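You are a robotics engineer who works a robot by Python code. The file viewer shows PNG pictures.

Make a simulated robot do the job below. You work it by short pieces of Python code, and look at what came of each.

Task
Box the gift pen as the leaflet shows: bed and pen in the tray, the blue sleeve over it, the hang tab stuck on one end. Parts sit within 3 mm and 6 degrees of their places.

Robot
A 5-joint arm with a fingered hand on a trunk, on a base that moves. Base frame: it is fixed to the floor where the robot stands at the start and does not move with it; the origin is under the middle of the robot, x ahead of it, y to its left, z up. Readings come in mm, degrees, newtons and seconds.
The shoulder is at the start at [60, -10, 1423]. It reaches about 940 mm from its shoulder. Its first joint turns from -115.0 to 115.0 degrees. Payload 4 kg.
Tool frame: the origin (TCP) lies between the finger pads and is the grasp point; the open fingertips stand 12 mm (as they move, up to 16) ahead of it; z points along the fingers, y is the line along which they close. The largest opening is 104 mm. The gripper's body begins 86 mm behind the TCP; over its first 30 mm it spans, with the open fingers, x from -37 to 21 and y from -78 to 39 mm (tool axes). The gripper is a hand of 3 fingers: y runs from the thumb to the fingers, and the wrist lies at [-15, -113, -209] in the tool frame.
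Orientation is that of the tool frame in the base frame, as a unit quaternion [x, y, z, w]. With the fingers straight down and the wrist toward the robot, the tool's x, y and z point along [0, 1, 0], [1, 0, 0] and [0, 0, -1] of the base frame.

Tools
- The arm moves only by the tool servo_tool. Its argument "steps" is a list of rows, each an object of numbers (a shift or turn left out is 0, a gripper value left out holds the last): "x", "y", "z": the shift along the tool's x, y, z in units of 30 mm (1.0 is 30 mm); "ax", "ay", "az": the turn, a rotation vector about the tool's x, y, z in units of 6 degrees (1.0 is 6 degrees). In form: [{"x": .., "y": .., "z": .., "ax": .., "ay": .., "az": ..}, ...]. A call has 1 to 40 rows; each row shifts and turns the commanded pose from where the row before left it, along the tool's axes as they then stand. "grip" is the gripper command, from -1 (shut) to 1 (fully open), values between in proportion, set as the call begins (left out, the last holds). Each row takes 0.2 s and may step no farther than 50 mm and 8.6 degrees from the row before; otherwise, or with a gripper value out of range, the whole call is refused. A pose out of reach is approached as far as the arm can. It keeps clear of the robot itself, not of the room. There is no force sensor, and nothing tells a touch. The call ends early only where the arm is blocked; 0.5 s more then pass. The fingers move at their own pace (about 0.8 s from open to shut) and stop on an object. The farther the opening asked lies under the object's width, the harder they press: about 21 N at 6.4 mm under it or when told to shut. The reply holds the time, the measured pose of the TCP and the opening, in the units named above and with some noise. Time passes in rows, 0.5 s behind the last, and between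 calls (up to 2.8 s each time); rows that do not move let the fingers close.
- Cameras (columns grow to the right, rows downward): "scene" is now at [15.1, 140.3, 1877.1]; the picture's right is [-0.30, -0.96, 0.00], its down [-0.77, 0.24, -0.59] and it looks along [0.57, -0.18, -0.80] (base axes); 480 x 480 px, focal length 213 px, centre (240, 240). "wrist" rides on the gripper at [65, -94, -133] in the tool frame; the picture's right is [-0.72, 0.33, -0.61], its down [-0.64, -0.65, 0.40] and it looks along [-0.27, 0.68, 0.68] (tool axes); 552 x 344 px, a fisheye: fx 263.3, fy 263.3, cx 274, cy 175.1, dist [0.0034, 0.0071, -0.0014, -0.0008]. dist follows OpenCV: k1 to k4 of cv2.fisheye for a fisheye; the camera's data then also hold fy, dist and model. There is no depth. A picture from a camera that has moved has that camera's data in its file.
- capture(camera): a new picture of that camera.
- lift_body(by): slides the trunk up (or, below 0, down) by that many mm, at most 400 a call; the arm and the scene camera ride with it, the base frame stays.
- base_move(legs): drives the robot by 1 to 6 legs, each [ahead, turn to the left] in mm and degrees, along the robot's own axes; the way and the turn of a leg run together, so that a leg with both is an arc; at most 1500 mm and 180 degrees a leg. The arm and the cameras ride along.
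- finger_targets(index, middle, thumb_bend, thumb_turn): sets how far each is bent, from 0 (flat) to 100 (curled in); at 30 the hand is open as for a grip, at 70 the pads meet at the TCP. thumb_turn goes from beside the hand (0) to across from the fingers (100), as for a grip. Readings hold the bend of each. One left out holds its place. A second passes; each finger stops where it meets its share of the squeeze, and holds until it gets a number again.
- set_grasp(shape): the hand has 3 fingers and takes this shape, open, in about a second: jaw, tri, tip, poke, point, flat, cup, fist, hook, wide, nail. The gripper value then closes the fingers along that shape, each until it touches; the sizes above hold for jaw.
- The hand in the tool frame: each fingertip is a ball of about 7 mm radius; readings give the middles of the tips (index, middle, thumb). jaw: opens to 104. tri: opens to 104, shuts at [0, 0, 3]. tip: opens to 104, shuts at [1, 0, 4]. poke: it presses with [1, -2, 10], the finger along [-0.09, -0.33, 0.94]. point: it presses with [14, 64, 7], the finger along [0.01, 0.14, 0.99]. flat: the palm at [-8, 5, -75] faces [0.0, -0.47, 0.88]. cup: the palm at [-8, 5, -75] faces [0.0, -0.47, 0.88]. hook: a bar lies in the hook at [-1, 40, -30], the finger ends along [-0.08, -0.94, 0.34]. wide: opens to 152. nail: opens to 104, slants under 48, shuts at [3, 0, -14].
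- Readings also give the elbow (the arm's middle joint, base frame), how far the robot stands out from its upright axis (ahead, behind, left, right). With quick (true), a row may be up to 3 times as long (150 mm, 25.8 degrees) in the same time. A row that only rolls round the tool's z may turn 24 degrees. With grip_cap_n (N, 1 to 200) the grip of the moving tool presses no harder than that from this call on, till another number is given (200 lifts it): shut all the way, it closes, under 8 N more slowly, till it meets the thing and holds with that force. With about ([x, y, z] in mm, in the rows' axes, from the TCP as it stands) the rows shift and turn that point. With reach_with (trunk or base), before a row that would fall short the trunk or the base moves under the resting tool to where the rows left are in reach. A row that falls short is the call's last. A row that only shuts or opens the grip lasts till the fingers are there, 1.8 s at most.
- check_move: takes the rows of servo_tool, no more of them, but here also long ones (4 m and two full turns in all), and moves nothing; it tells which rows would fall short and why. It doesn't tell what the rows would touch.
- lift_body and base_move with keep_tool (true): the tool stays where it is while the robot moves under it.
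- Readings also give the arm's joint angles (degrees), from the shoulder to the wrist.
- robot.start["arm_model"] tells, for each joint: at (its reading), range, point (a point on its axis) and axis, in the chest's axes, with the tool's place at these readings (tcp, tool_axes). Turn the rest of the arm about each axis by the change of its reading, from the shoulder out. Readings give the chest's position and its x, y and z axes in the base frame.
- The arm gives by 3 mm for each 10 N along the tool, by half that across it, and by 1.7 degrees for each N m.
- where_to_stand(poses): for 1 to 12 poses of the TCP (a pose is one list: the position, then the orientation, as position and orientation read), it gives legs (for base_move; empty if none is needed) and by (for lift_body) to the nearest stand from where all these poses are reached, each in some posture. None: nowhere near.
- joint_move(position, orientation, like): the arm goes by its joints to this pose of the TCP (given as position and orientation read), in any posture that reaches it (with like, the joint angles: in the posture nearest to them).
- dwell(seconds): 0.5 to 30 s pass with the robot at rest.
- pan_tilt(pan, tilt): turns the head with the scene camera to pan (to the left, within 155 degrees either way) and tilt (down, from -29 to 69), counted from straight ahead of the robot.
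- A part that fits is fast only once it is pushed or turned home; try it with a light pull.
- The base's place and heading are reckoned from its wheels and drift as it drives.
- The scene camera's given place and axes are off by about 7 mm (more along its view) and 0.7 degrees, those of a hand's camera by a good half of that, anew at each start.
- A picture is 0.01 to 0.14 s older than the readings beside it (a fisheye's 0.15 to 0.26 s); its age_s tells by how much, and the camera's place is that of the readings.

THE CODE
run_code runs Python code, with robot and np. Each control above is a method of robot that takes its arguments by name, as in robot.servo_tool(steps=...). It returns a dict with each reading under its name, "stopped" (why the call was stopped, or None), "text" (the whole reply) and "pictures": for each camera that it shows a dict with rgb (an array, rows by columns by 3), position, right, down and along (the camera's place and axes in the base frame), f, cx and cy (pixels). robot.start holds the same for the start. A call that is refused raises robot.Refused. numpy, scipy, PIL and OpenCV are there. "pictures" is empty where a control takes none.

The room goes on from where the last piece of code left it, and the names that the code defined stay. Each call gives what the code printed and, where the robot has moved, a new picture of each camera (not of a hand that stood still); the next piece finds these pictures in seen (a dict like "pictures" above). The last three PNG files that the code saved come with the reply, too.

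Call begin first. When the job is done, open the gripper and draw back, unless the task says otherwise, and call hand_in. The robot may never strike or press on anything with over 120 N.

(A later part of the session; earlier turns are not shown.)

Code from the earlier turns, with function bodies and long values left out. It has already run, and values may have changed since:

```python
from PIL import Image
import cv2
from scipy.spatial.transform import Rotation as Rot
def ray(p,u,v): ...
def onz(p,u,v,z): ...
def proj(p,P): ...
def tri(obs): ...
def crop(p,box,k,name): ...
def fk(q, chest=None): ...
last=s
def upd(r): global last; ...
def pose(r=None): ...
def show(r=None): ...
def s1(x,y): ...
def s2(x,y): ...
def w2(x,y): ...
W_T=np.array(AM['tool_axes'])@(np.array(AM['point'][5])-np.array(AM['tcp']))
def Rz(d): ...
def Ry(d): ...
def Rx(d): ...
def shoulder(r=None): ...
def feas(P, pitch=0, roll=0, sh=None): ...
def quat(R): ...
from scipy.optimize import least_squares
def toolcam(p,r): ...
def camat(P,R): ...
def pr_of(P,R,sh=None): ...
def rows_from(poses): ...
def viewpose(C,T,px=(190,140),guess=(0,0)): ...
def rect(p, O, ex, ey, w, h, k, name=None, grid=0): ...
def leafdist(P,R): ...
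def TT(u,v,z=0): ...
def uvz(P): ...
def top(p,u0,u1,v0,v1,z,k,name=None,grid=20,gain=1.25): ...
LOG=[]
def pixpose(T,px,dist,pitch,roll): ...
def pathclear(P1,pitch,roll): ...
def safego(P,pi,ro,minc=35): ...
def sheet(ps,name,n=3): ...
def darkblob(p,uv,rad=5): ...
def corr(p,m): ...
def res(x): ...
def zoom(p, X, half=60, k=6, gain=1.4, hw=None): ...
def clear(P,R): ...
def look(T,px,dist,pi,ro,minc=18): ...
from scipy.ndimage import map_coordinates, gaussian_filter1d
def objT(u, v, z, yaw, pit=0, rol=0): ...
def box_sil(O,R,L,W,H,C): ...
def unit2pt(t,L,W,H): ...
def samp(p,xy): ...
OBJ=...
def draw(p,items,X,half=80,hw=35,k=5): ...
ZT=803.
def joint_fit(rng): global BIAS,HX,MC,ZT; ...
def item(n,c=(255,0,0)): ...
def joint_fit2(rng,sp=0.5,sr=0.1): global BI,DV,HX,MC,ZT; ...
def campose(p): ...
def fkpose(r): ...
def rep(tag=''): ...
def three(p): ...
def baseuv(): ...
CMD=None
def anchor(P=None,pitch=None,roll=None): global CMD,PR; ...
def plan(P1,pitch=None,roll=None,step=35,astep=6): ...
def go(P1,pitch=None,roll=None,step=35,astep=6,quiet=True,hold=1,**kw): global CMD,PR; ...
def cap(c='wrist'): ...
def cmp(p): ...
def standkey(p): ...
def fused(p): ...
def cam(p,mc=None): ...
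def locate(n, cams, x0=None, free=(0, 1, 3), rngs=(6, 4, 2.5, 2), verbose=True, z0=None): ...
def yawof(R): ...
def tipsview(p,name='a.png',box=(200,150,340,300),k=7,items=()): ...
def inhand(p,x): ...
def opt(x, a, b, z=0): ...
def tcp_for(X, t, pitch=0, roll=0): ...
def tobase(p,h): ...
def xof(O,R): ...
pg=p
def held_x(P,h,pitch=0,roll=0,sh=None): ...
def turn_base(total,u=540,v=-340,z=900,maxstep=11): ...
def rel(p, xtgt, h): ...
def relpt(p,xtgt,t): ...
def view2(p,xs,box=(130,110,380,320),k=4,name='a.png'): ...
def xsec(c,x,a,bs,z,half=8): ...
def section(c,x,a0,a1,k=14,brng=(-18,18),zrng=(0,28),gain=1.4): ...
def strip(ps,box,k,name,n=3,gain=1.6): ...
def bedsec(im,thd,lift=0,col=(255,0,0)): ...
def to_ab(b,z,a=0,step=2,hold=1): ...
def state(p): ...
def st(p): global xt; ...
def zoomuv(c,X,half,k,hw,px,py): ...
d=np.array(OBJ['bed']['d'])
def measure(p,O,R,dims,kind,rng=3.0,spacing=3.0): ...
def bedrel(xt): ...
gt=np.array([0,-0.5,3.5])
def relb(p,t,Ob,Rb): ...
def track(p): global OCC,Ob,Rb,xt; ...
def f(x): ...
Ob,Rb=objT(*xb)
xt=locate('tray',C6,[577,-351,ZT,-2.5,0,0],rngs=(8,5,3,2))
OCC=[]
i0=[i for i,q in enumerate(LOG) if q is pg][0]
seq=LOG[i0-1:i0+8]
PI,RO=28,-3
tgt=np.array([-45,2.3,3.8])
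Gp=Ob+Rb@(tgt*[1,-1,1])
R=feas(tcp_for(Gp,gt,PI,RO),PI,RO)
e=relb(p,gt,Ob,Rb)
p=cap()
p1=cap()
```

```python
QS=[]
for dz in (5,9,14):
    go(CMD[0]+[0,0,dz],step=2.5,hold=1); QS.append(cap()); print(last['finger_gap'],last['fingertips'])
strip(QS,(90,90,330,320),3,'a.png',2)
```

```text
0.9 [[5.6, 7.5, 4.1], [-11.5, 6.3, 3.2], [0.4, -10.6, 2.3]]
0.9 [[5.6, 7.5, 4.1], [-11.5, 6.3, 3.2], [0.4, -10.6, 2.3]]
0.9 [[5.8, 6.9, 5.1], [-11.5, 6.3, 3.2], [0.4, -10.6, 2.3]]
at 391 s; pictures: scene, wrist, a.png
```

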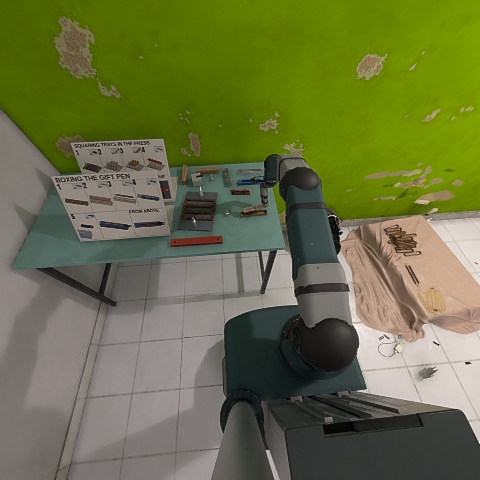

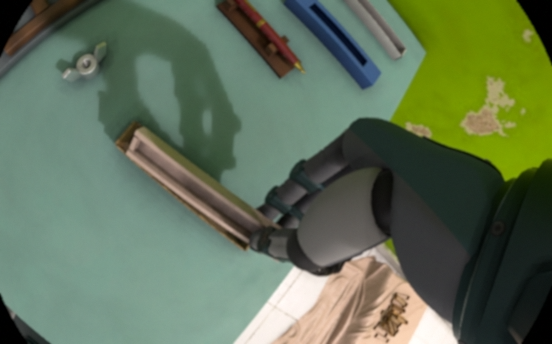

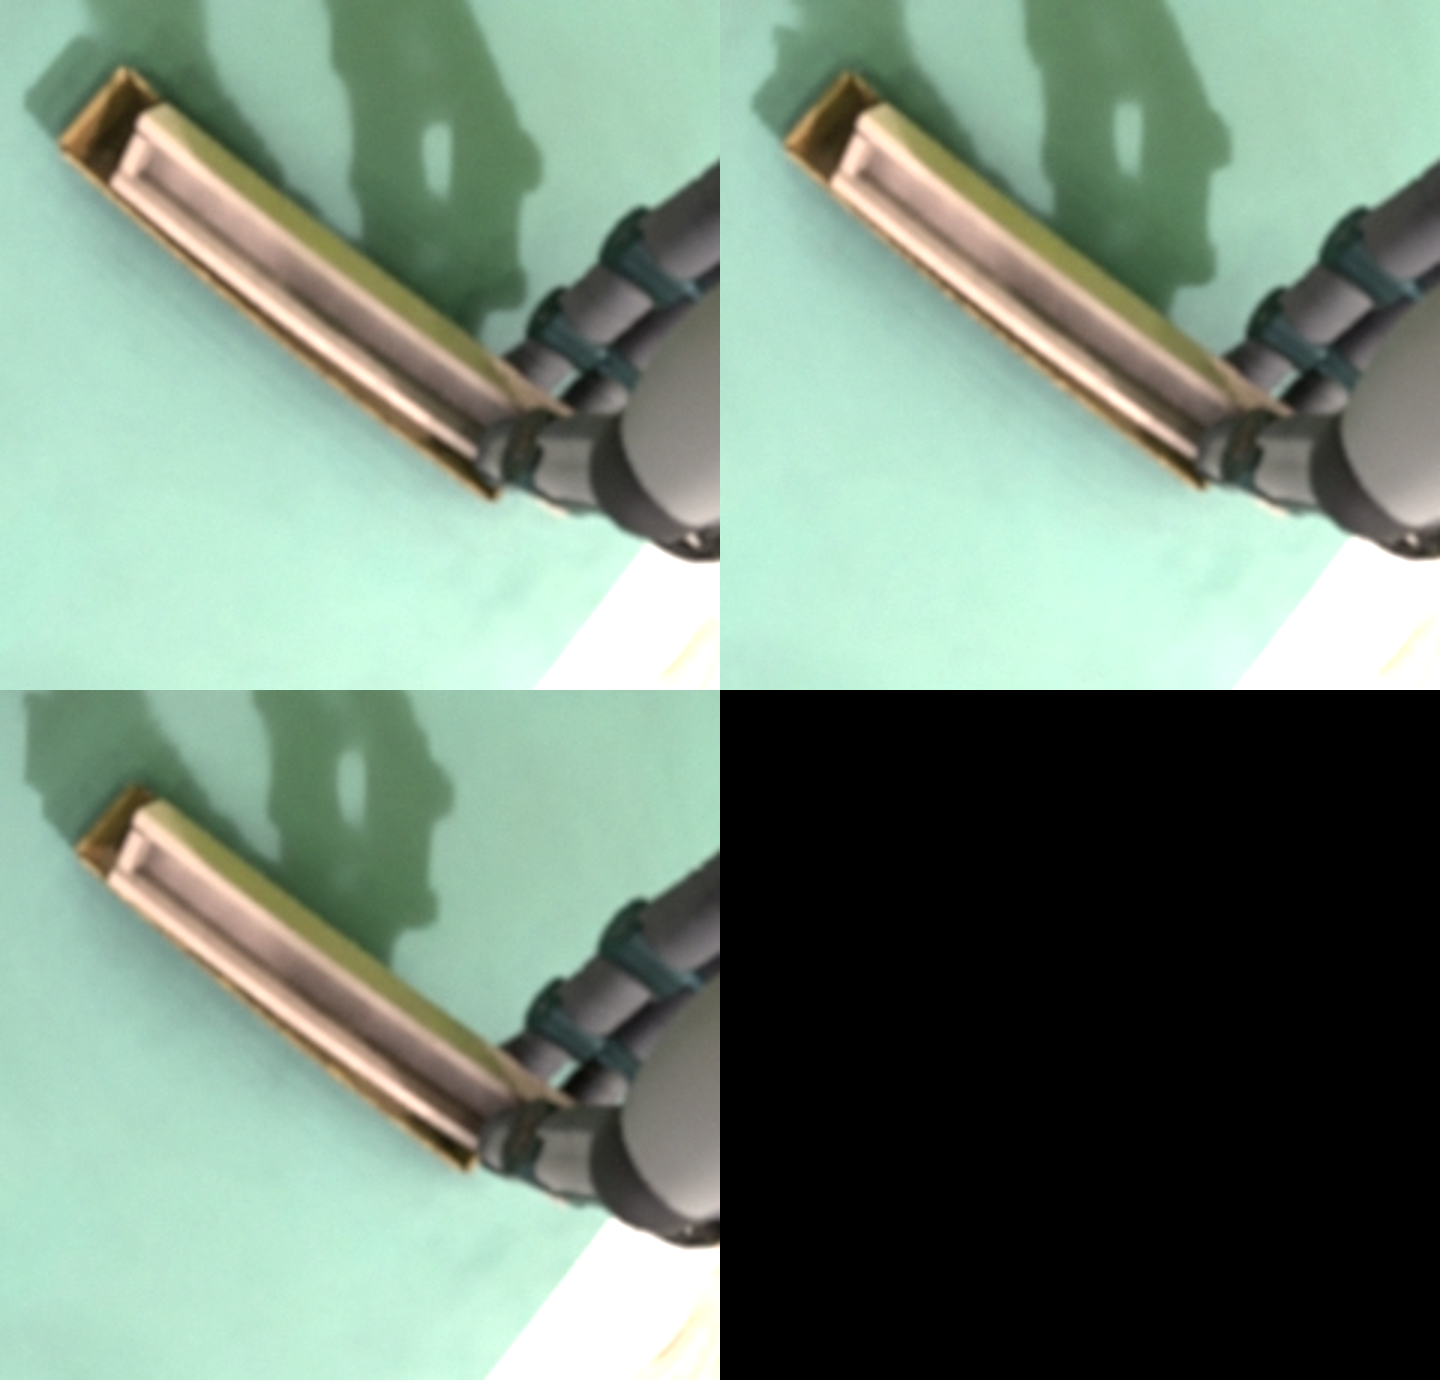

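```python
Pc,Rc=fused(QS[-1]); pA=QS[0]
go(CMD[0]+[0,0,15],step=8); go(TT(480,-370,875),step=20,hold=3)
p=cap(); c=cam(p)
h0=inhand(p1,xof(Ob,Rb)); x0=xof(*tobase(p,h0)); print(x0)
best=None
for dy in (0,3,6):
  for dr in (0,10):
    try:
        x=locate('bed',[c],x0+[0,0,0,dy,0,dr],free=(3,4),rngs=(10,6),verbose=False); x=locate('bed',[c],x,free=range(6),rngs=(5,3,2))
    except Exception as ex: print(ex)
view2(p,[(*objT(*x),d,(255,0,0))],box=(110,90,330,300))
top(c,380,640,-470,-100,814,3,'b.png',grid=20);
```

```text
[ 477.65 -324.88  861.64    1.66    8.16  -57.82]
bed [ 470.78 -326.59  864.07    5.55    9.53  -39.79] n 97 mad 0.10
bed [ 470.79 -326.71  864.32    5.54    9.28  -40.37] n 97 mad 0.10
bed [ 470.78 -326.59  864.26    5.54    9.69  -39.86] n 97 mad 0.10
bed [ 470.79 -326.67  864.28    5.55    9.39  -40.25] n 98 mad 0.10
bed [ 470.78 -326.63  864.46    5.54    9.69  -40.15] n 97 mad 0.09
bed [ 470.78 -326.62  864.42    5.54    9.7   -40.11] n 97 mad 0.10
at 393 s; pictures: scene, wrist, a.png, b.png
```

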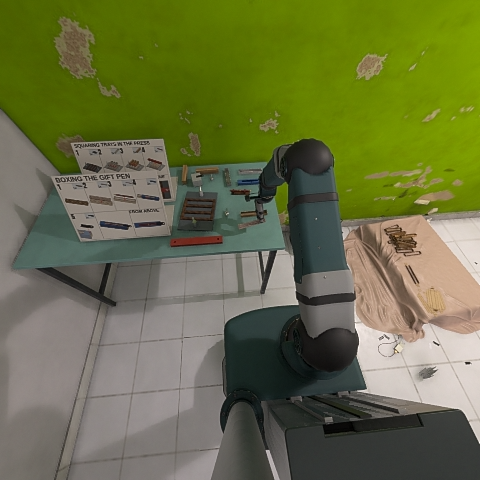

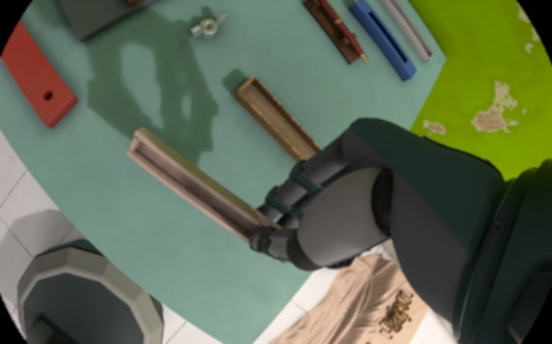

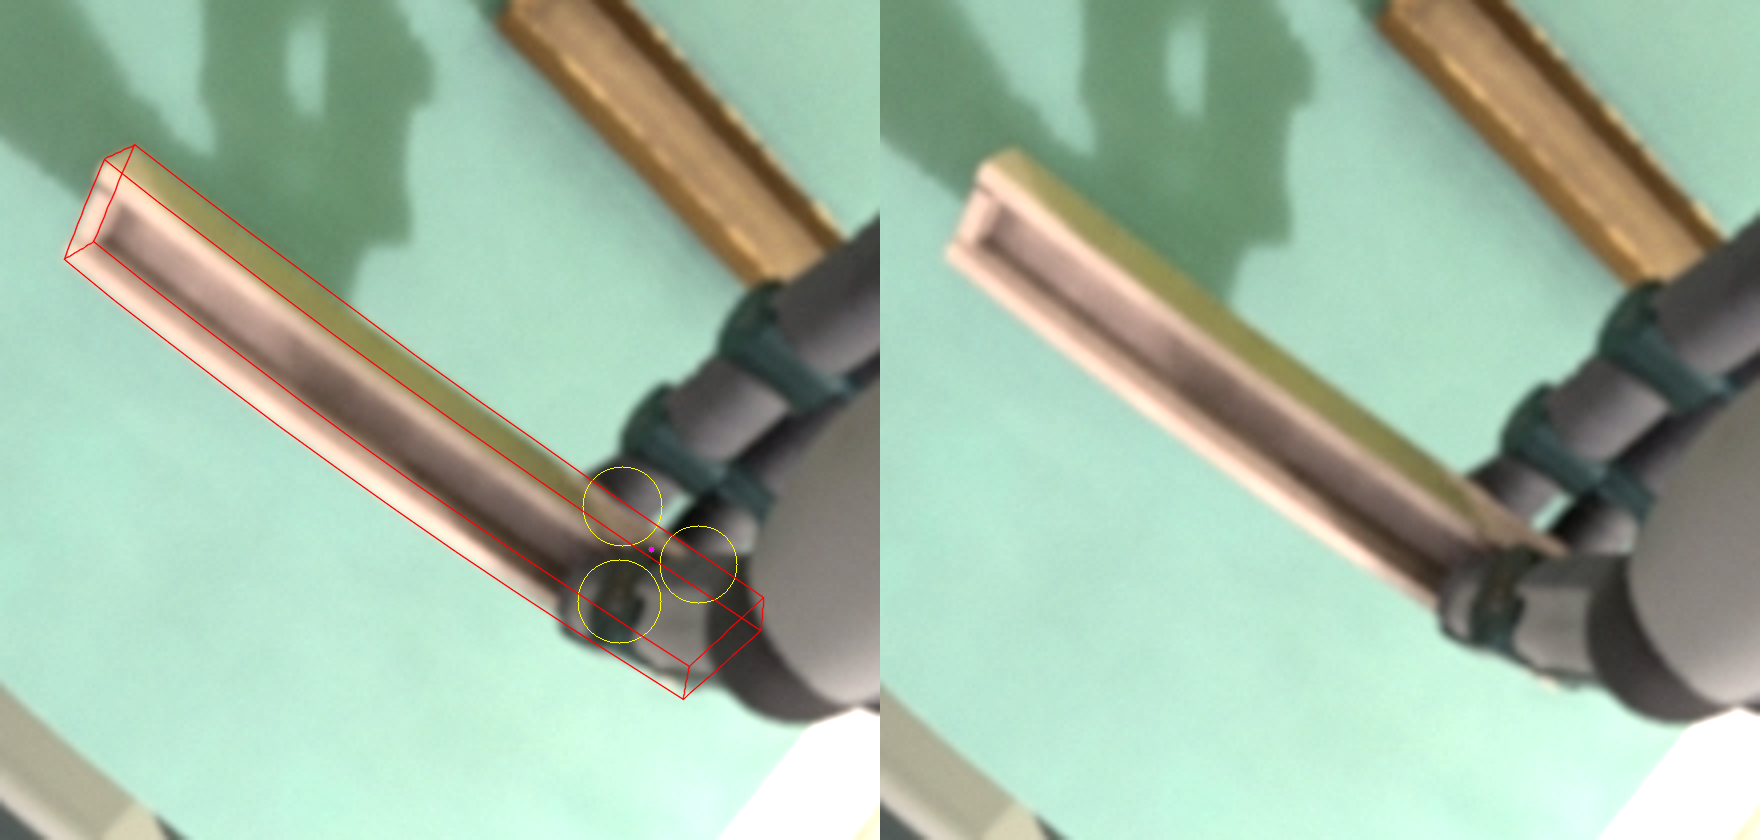

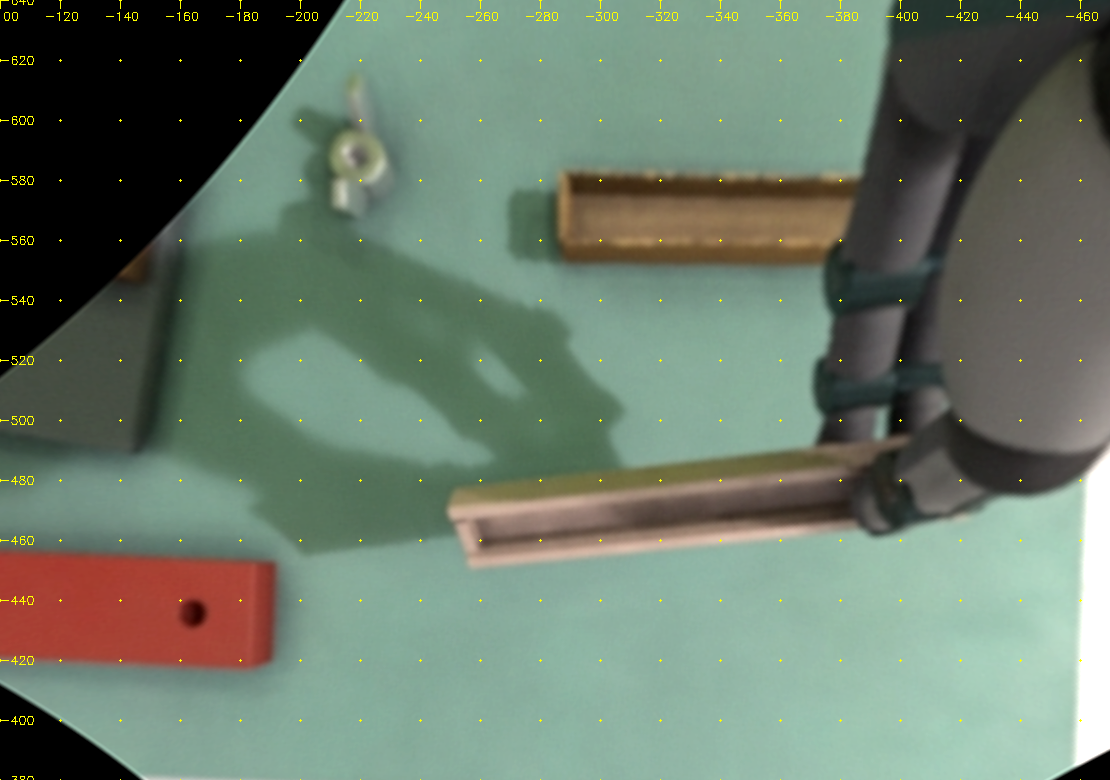

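```python
hb=inhand(p,x); print(hb)
go(TT(470,-310,900),step=20)
r=upd(robot.base_move(legs=[[0,-11.0],[160,0]])); print(r['stopped'],baseuv(),uvz(shoulder()))
anchor(pitch=PR[0],roll=PR[1])
for pi,ro in ((68,6),(68,9),(68,12)):
    P=TT(572,-432,826); R=feas(P,pi,ro); print(pi,ro,held_x(P,hb,pi,ro),np.linalg.norm(P+R@W_T-shoulder()))
go(TT(500,-440,890),step=20,hold=3)
p=cap(); c=cam(p); top(c,440,700,-500,-200,808,3,'b.png',grid=20);
```

```text
(array([42.95, -1.66, 12.26]), array([[ 0.99, -0.15,  0.08],
       [ 0.02, -0.37, -0.93],
       [ 0.17,  0.92, -0.36]]))
None [  34.08 -410.77  -12.3 ] [  92.2  -421.76 1203.12]
68 6 [ 566.54 -387.97  820.61    0.01    7.91    0.34] 658.1553291247703
68 9 [ 568.66 -387.92  819.43   -2.76    9.46    0.4 ] 657.0936084514176
68 12 [ 570.78 -388.    818.25   -5.54   11.      0.39] 655.9420362377248
at 400 s; pictures: scene, wrist, b.png
```

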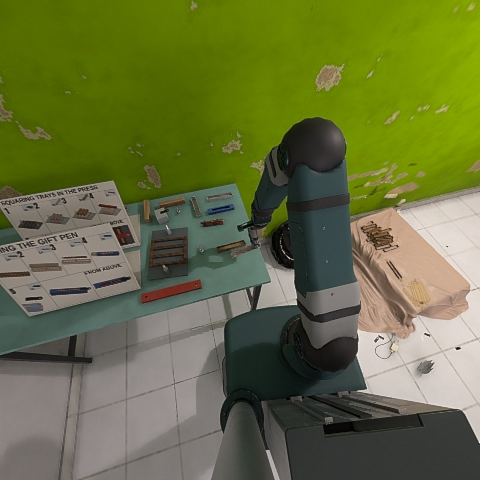

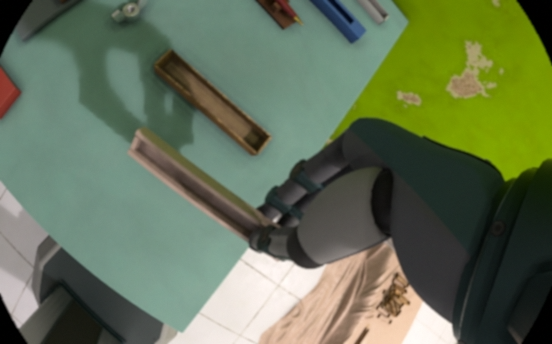

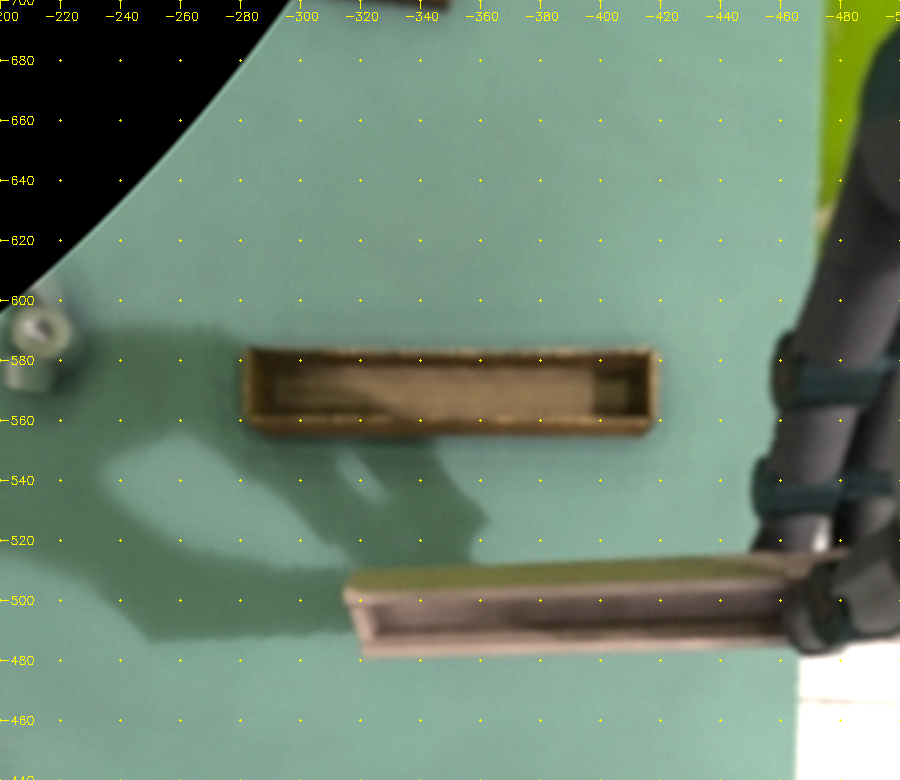

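```python
xt=locate('tray',[c],[569.5,-350,ZT,0,0,0])
go(TT(500,-400,900),step=20); go(TT(500,-400,880),68,6,astep=4); go(TT(505,-410,855),step=10,hold=3)
p=cap(); c=cam(p); x0=xof(*tobase(p,hb)); print(x0); x=locate('bed',[c],x0,free=range(6),rngs=(4,3,2)); locate('tray',[c],xt)
view2(p,[(*objT(*x),d,(255,0,0))],box=(110,90,330,300))
im=section(c,x,30,55,k=24,brng=(-16,16),zrng=(-6,16)); cv2.polylines(im,[np.array([section.px(*q) for q in [(-10.4,0),(10.4,0),(10.4,8.8),(6.9,8.8),(6.9,2),(-6.9,2),(-6.9,8.8),(-10.4,8.8)]])],True,(255,0,0),1); Image.fromarray(im).save('b.png')
```

```text
tray [ 569.14 -350.98  799.84   -0.06    0.      0.  ] n 90 mad 0.24
[ 498.34 -365.49  848.      2.67    7.91    0.19]
bed [ 483.03 -363.68  829.98   -8.75   -3.88  -33.1 ] n 53 mad 0.03
tray [ 568.12 -350.72  799.84   -0.15    0.      0.  ] n 91 mad 0.25
at 405 s; pictures: scene, wrist, a.png, b.png
```

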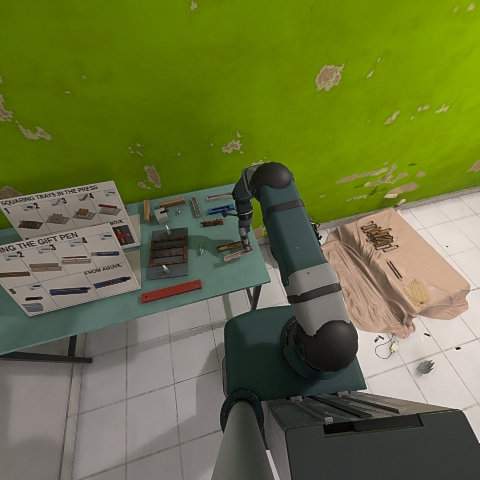

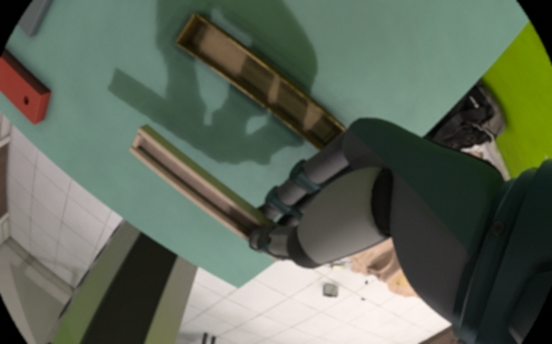

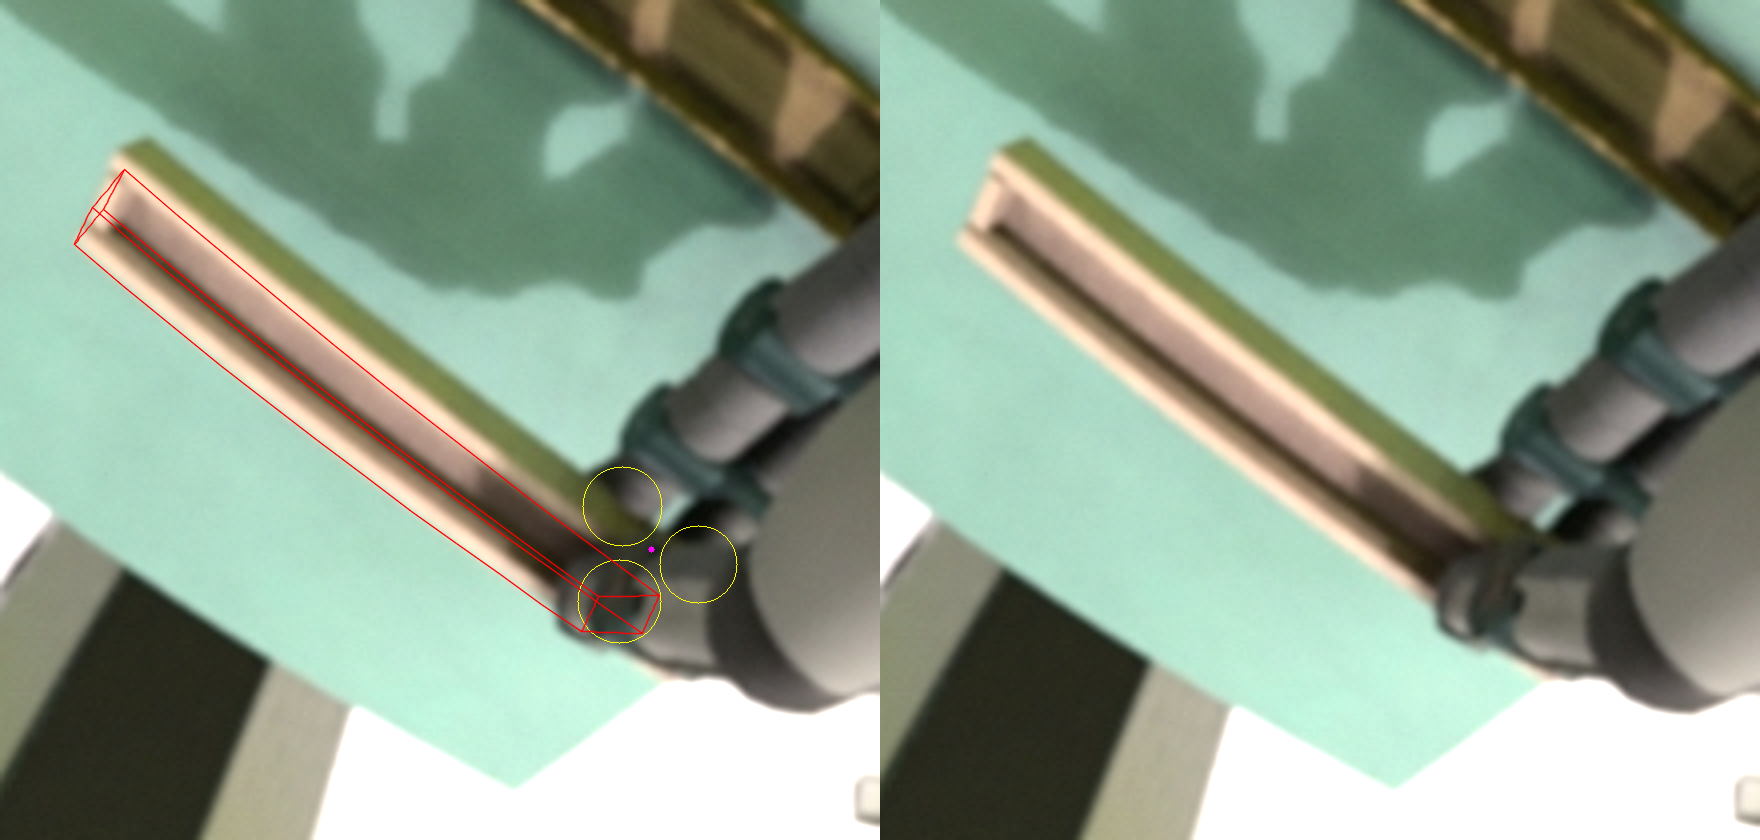

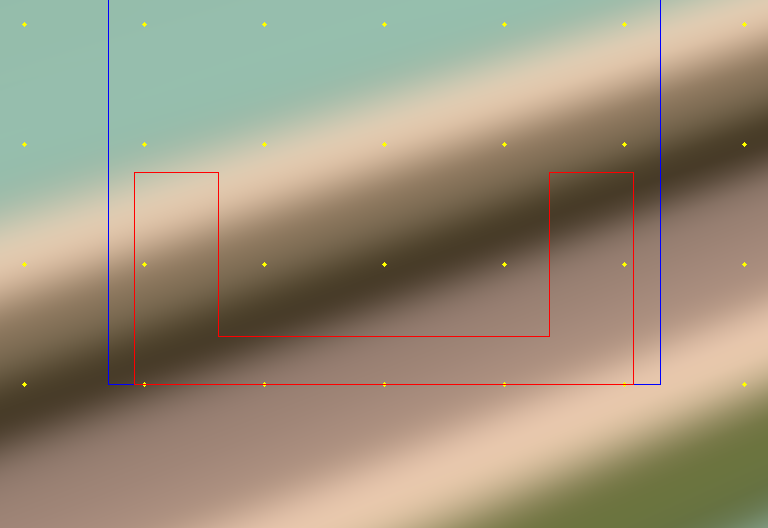

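```python
def edge_meas(p,O,R,edges,rng,spacing=3.0,thr=5):
    out=[]
    for k,(A,B) in enumerate(edges):
        A=np.array(A,float);B=np.array(B,float)
        ln=np.linalg.norm(proj(p,O+R@A)-proj(p,O+R@B)); n=max(1,int(ln/spacing)); ts=(np.arange(n)+.5)/n
        T=A+ts[:,None]*(B-A); X=O+T@R.T; e=R@(B-A); e/=np.linalg.norm(e)
        xy=proj(p,X); tg=proj(p,X+0.3*e)-xy; tg/=np.linalg.norm(tg,axis=1)[:,None]; nr=np.stack([tg[:,1],-tg[:,0]],1)
        ss=np.arange(-rng-3,rng+3.01,0.25)
        G=xy[:,None,None,:]+ss[None,:,None,None]*nr[:,None,None,:]+np.array([-1,0,1.])[None,None,:,None]*tg[:,None,None,:]
        g=np.linalg.norm(gaussian_filter1d(samp(p,G).mean(2),1.5,axis=1,order=1),axis=-1)*4
        for i in range(n):
            m=np.abs(ss)<=rng; j=np.argmax(np.where(m,g[i]*np.exp(-ss**2/(2*(1.2*rng)**2)),-1))
            if g[i,j]<thr or abs(ss[j])>=rng-.01: continue
            w=np.clip(g[i]-0.7*g[i,j],0,None)*(np.abs(ss-ss[j])<1.5); out.append((T[i],xy[i]+(w*ss).sum()/w.sum()*nr[i],nr[i],k))
    return [np.array(a) for a in zip(*out)]
def fit_edges(cs,O,R,edges,rngs=(3,2,1.5),prior=(3,3,3,3,3,8),pivot=(0,0,0),verbose=True):
    cs=cs if isinstance(cs,list) else [cs]; y=np.zeros(6); pivot=np.array(pivot,float)
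    def pz(y): R2=R@Rot.from_rotvec(np.radians(y[3:])[::-1]).as_matrix(); return O+R@(pivot+y[:3])-R2@pivot,R2
    for rng in rngs:
        M=[(c,edge_meas(c,*pz(y),edges,rng)) for c in cs]
        def f(y):
            O2,R2=pz(y); return np.r_[np.concatenate([np.sum((proj(c,O2+T@R2.T)-xy)*nr,1) for c,(T,xy,nr,k) in M]),0.5*y/np.array(prior)]
        o=least_squares(f,y,loss='soft_l1',f_scale=0.3); y=o.x
    if verbose: print('dy',y,'n',len(o.fun)-6,'mad %.2f'%np.median(np.abs(o.fun[:-6])))
    return pz(y)
L2,W2_,H=d[0]/2,10.4,8.8
BE=[((-25,W2_,H),(L2-2,W2_,H)),((-20,-W2_,H),(L2-2,-W2_,H)),((-20,-W2_,0),(L2-2,-W2_,0)),((L2,-9,H),(L2,9,H)),((L2,-W2_,1.5),(L2,-W2_,7.5))]
for q in LOG[-3:]:
    O_,R_=fit_edges(cam(q),*tobase(q,hb),BE,rngs=(5,4,3,2,1.5),prior=(2,2,2,5,5,15),pivot=(-45,0,4)); h=inhand(q,xof(O_,R_)); print(xof(O_,R_),h[0],'| at goal',held_x(TT(572,-432,826),h,68,6))
view2(p,[(O_,R_,[2*L2,2*W2_,H],(255,0,0))],box=(110,110,310,280),k=4)
```

```text
dy [  7.19  12.2  -18.69  -1.75  -1.74  -7.64] n 121 mad 0.09
[ 473.52 -322.52  843.63    5.5     7.23  -47.76] [47.11 10.62 29.24] | at goal [ 555.94 -383.18  802.64   -1.52    6.07   -7.5 ]
dy [  7.4   11.87 -18.57  -1.29  -0.63  -8.42] n 120 mad 0.08
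[ 498.7  -392.21  858.77    1.26    8.27  -48.43] [47.23 11.37 29.47] | at goal [ 556.02 -383.12  801.85   -1.13    7.2    -8.25]
dy [  8.71  11.89 -19.73  -0.77   1.34  -6.7 ] n 117 mad 0.05
[ 487.26 -360.33  826.33    1.81    9.2    -6.64] [48.08 13.79 31.08] | at goal [ 555.55 -382.34  798.96   -0.73    9.21   -6.49]
at 405 s; pictures: a.png
```

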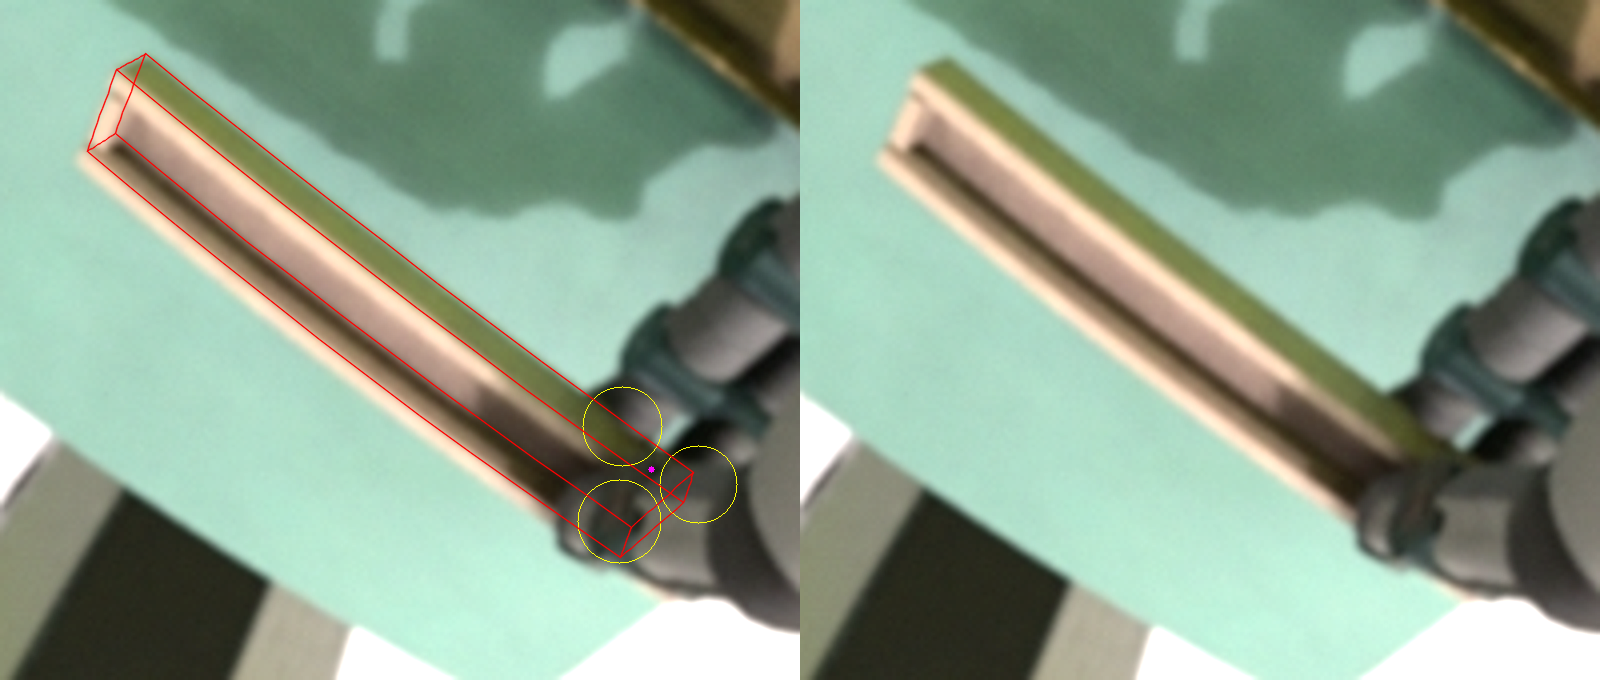

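```python
def edge_meas(p,O,R,edges,rng,spacing=3.0,thr=3):
    # edge: A,B,outward direction (object frame), colour weights (the weighted sum drops going outward)
    out=[]
    for k,(A,B,outw,cw) in enumerate(edges):
        A=np.array(A,float);B=np.array(B,float)
        ln=np.linalg.norm(proj(p,O+R@A)-proj(p,O+R@B)); n=max(1,int(ln/spacing)); ts=(np.arange(n)+.5)/n
        T=A+ts[:,None]*(B-A); X=O+T@R.T; e=R@(B-A); e/=np.linalg.norm(e)
        xy=proj(p,X); tg=proj(p,X+0.3*e)-xy; tg/=np.linalg.norm(tg,axis=1)[:,None]; nr=np.stack([tg[:,1],-tg[:,0]],1)
        nr*=np.sign(np.sum((proj(p,X+0.3*(R@np.array(outw,float)))-xy)*nr,1))[:,None]
        ss=np.arange(-rng-3,rng+3.01,0.25)
        G=xy[:,None,None,:]+ss[None,:,None,None]*nr[:,None,None,:]+np.array([-1,0,1.])[None,None,:,None]*tg[:,None,None,:]
        g=-gaussian_filter1d(samp(p,G).mean(2)@np.array(cw,float),1.5,axis=1,order=1)*4
        for i in range(n):
            m=np.abs(ss)<=rng; j=np.argmax(np.where(m,g[i]*np.exp(-ss**2/(2*(1.5*rng)**2)),-1))
            if g[i,j]<thr or abs(ss[j])>=rng-.01: continue
            w=np.clip(g[i]-0.6*g[i,j],0,None)*(np.abs(ss-ss[j])<1.75); out.append((T[i],xy[i]+(w*ss).sum()/w.sum()*nr[i],nr[i],k))
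    return [np.array(a) for a in zip(*out)]
def rob(r,s=0.3): return np.sign(r)*np.sqrt(2*s*s*(np.sqrt(1+r**2/s**2)-1))
def fit_edges(cs,O,R,edges,rngs=(3,2,1.5),prior=(3,3,3,3,3,8),pivot=(0,0,0),verbose=True):
    cs=cs if isinstance(cs,list) else [cs]; y=np.zeros(6); pivot=np.array(pivot,float)
    def pz(y): R2=R@Rot.from_rotvec(np.radians(y[3:])[::-1]).as_matrix(); return O+R@(pivot+y[:3])-R2@pivot,R2
    for rng in rngs:
        M=[(c,edge_meas(c,*pz(y),edges,rng)) for c in cs]; M=[(c,m) for c,m in M if len(m)]
        def f(y):
            O2,R2=pz(y); return np.r_[rob(np.concatenate([np.sum((proj(c,O2+T@R2.T)-xy)*nr,1) for c,(T,xy,nr,k) in M])),y/np.array(prior)]
        o=least_squares(f,y); y=o.x
    if verbose: print('dy',y,'n',len(o.fun)-6,'mad %.2f'%np.median(np.abs(o.fun[:-6])))
    return pz(y)
RG=(1,-0.8,0)
BE=[((-25,W2_,H),(L2-2,W2_,H),(0,1,0),RG),((-20,-W2_,H),(L2-2,-W2_,H),(0,-1,0),(.3,.2,.5)),((-20,-W2_,0),(L2-2,-W2_,0),(0,0,-1),(0.3,0,-1)),((L2,-9,H),(L2,9,H),(1,0,0),RG)]
for q in LOG[-3:]:
    O_,R_=fit_edges(cam(q),*tobase(q,hb),BE,rngs=(5,4,3,2,1.5),prior=(1.5,1.5,1.5,5,5,15),pivot=(-45,0,4)); h=inhand(q,xof(O_,R_)); print(xof(O_,R_),h[0],'| at goal',held_x(TT(572,-432,826),h,68,6))
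view2(p,[(O_,R_,[2*L2,2*W2_,H],(255,0,0))],box=(110,110,310,280),k=4)
print([relb(p,t,O_,R_) for t in last['fingertips']])
```

```text
dy [ 0.21  0.67 -0.54  0.06  0.24 -2.21] n 134 mad 0.11
[ 470.82 -326.58  863.48    5.42    9.92  -42.34] [42.99 -1.18 13.07] | at goal [ 565.89 -387.9   819.86    0.18    8.16   -1.87]
dy [ 0.37  0.56 -0.58  0.23  1.08 -2.96] n 133 mad 0.11
[ 495.71 -396.17  878.68    1.2    10.57  -42.99] [43.03 -0.52 13.3 ] | at goal [ 565.93 -387.89  819.16    0.33    9.     -2.59]
dy [ 0.58  0.41 -0.88 -0.29  2.05 -2.12] n 132 mad 0.12
[ 498.32 -365.42  845.49    2.34    9.95   -1.98] [43.14  0.65 13.23] | at goal [ 566.43 -387.92  818.09   -0.2     9.96   -1.83]
[array([-37.77,   4.16,  -7.49]), array([-55.13,   3.17,  -8.27]), array([-44.58,   0.09,   9.25])]
at 405 s; pictures: a.png
```

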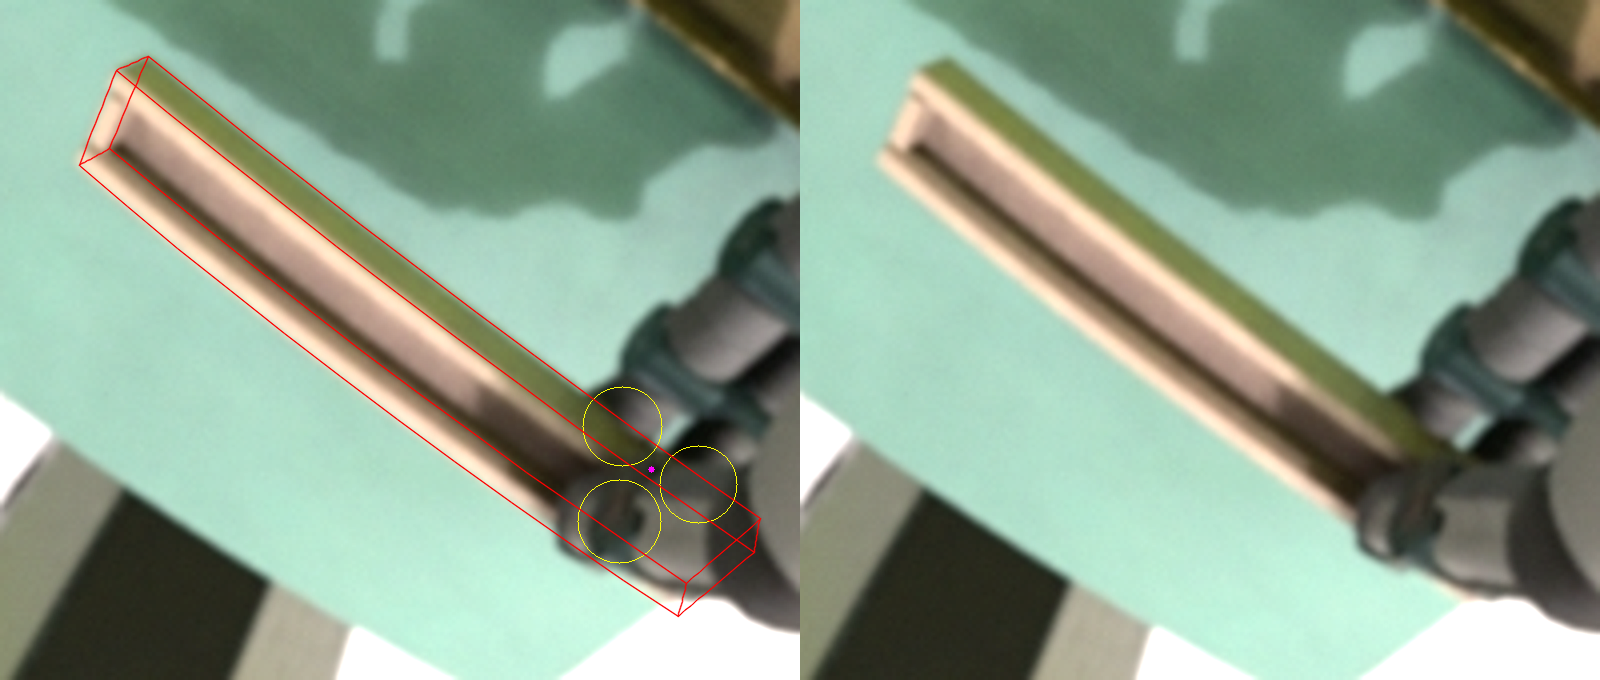

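```python
hb=h.copy() if hasattr(h,'copy') else h
pa=p
go(CMD[0]-[0,0,22],step=8,hold=3); pb=cap()
ims=[]
for q in (pa,pb):
    ims.append(top(cam(q),455,535,-330,-210,ZT,7,grid=10))
    O_,R_=fit_edges(cam(q),*tobase(q,hb),BE,rngs=(3,2,1.5),prior=(1.5,1.5,1.5,5,5,15),pivot=(-45,0,4))
    print([uvz(O_+R_@[L2,sy*W2_,z]) for sy in (1,-1) for z in (0,H)])
Image.fromarray(np.hstack(ims)).save('a.png')
```

```text
dy [ 0.2   0.41 -0.53 -0.09 -0.12  0.18] n 131 mad 0.10
[array([ 485.02, -302.16,  833.76]), array([ 484.68, -300.67,  842.43]), array([ 505.78, -301.23,  834.41]), array([ 505.45, -299.74,  843.07])]
dy [-0.57  0.14 -0.29 -0.72 -0.91 -0.47] n 99 mad 0.10
[array([ 486.09, -301.78,  814.12]), array([ 485.66, -300.4 ,  822.8 ]), array([ 506.86, -301.02,  815.04]), array([ 506.42, -299.64,  823.72])]
at 406 s; pictures: scene, wrist, a.png
```

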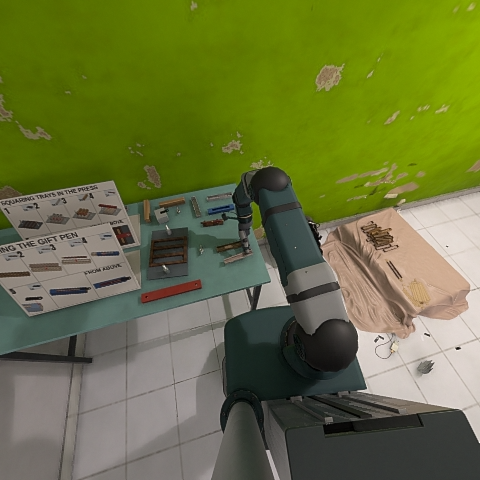

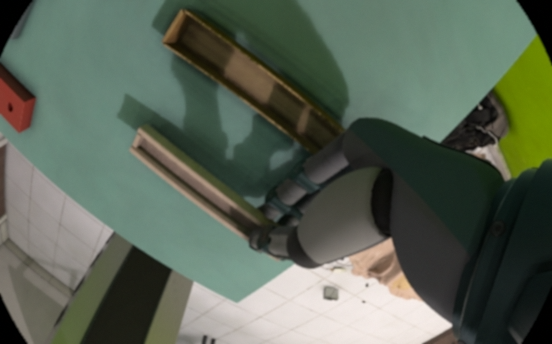

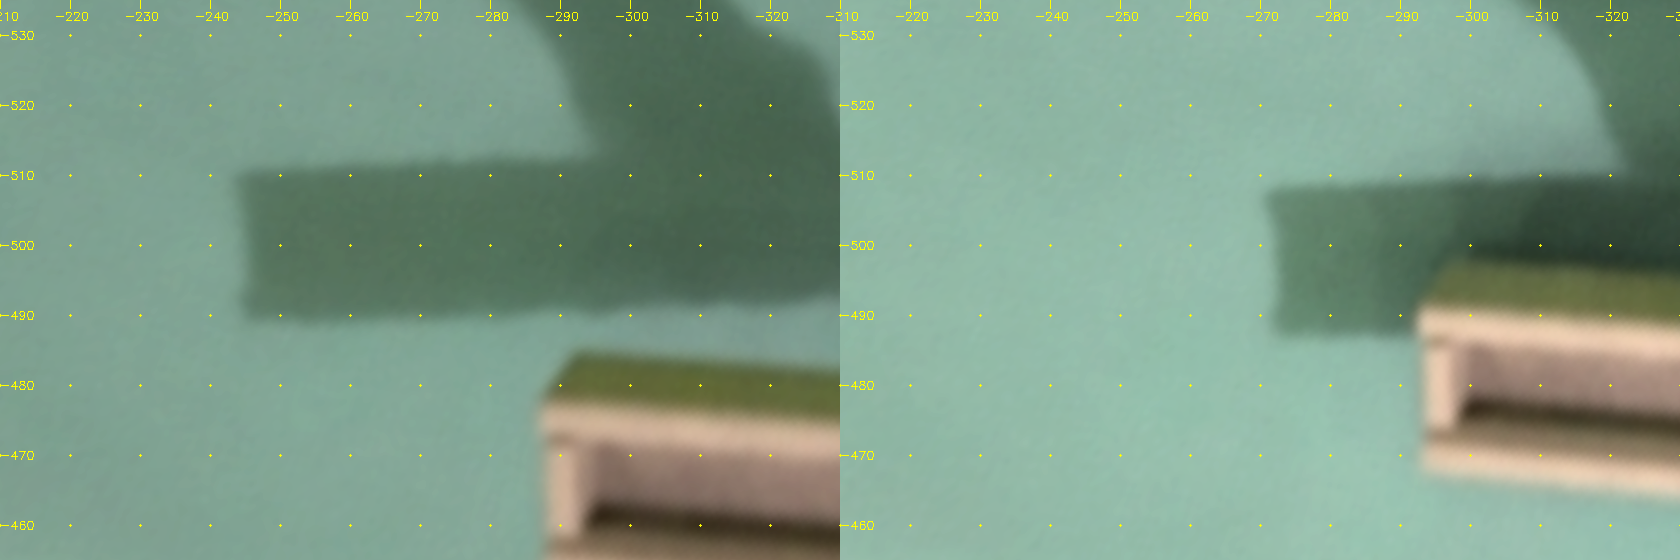

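```python
O_,R_=fit_edges(cam(pa),*tobase(pa,hb),BE,rngs=(3,2,1.5),prior=(1.5,1.5,1.5,5,5,15),pivot=(-45,0,4),verbose=False); hb=inhand(pa,xof(O_,R_))
def solve_held(h,pt,X,yaw,pitch,ro0=0):
    t=h[0]+h[1]@np.array(pt,float)
    o=least_squares(lambda r: held_x(tcp_for(X,t,pitch,r[0]),h,pitch,r[0])[3]-yaw,[ro0+0.1]); ro=o.x[0]
    P=tcp_for(X,t,pitch,ro); return P,ro,held_x(P,h,pitch,ro)
E=(L2,W2_,0)
xt=np.array([568.6,-350.8,ZT,-0.1,0,0])
for pi in (58,68,70): print(pi,solve_held(hb,E,opt(xt,24,-7,20),xt[3],pi,6))
P,ro,_=solve_held(hb,E,opt(xt,24,-7,40),xt[3],58,6)
go(CMD[0]+[0,0,35],step=12); go(P,58,ro,step=15,astep=3)
P,ro,_=solve_held(hb,E,opt(xt,24,-7,21),xt[3],58,6); go(P,58,ro,step=6,hold=3)
def both(p,fit=True):
    global xt,OCC,hb
    c=cam(p); O_,R_=tobase(p,hb)
    if fit: O_,R_=fit_edges(c,O_,R_,BE2,rngs=(2.5,2,1.5),prior=(.5,.5,.5,1,1,1),pivot=(-45,0,4))
    OCC=[(O_,R_,d)]; xt=locate('tray',[c],xt,rngs=(5,3,2)); OCC=[]
    Ot,Rt=objT(*xt); f=lambda q:(Rt.T@(O_+R_@np.array(q)-Ot))*[1,-1,1]
    print('near-left',f((L2,W2_,0)),'far-left',f((L2,-W2_,0)),'near at rim end',f((-26,W2_,0)),'ang',Rot.from_matrix(Rt.T@R_).as_euler('ZYX',degrees=True))
    view2(p,[(O_,R_,[2*L2,2*W2_,H],(255,0,0)),(Ot,Rt,OBJ['tray']['d'],(0,0,255))],box=(80,80,300,280),k=4)
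    return f((L2,W2_,0))
BE2=[BE[0],BE[1],((L2,-9,H),(L2,9,H),(1,0,0),(.3,.2,.5))]
p=cap(); e=both(p)
```

```text
58 (array([717.27, -87.26, 841.66]), np.float64(3.822459173900382), array([ 571.71, -390.14,  832.53,   -0.1 ,    9.44,  -11.84]))
68 (array([717.87, -87.42, 839.07]), np.float64(5.505317323450502), array([ 571.93, -390.41,  830.89,   -0.1 ,    9.58,   -1.68]))
70 (array([717.93, -87.47, 838.63]), np.float64(5.866706330141443), array([ 571.93, -390.46,  830.6 ,   -0.1 ,    9.65,    0.36]))
dy [ 0.05 -0.17 -0.04 -0.25 -0.78  0.52] n 91 mad 0.19
tray [ 568.83 -349.81  799.84    0.32    0.      0.  ] n 22 mad 0.13
near-left [25.51 -6.68 22.3 ] far-left [25.95 13.72 26.3 ] near at rim end [-64.01  -7.44  35.95] ang [ -0.48   8.67 -11.21]
at 410 s; pictures: scene, wrist, a.png
```

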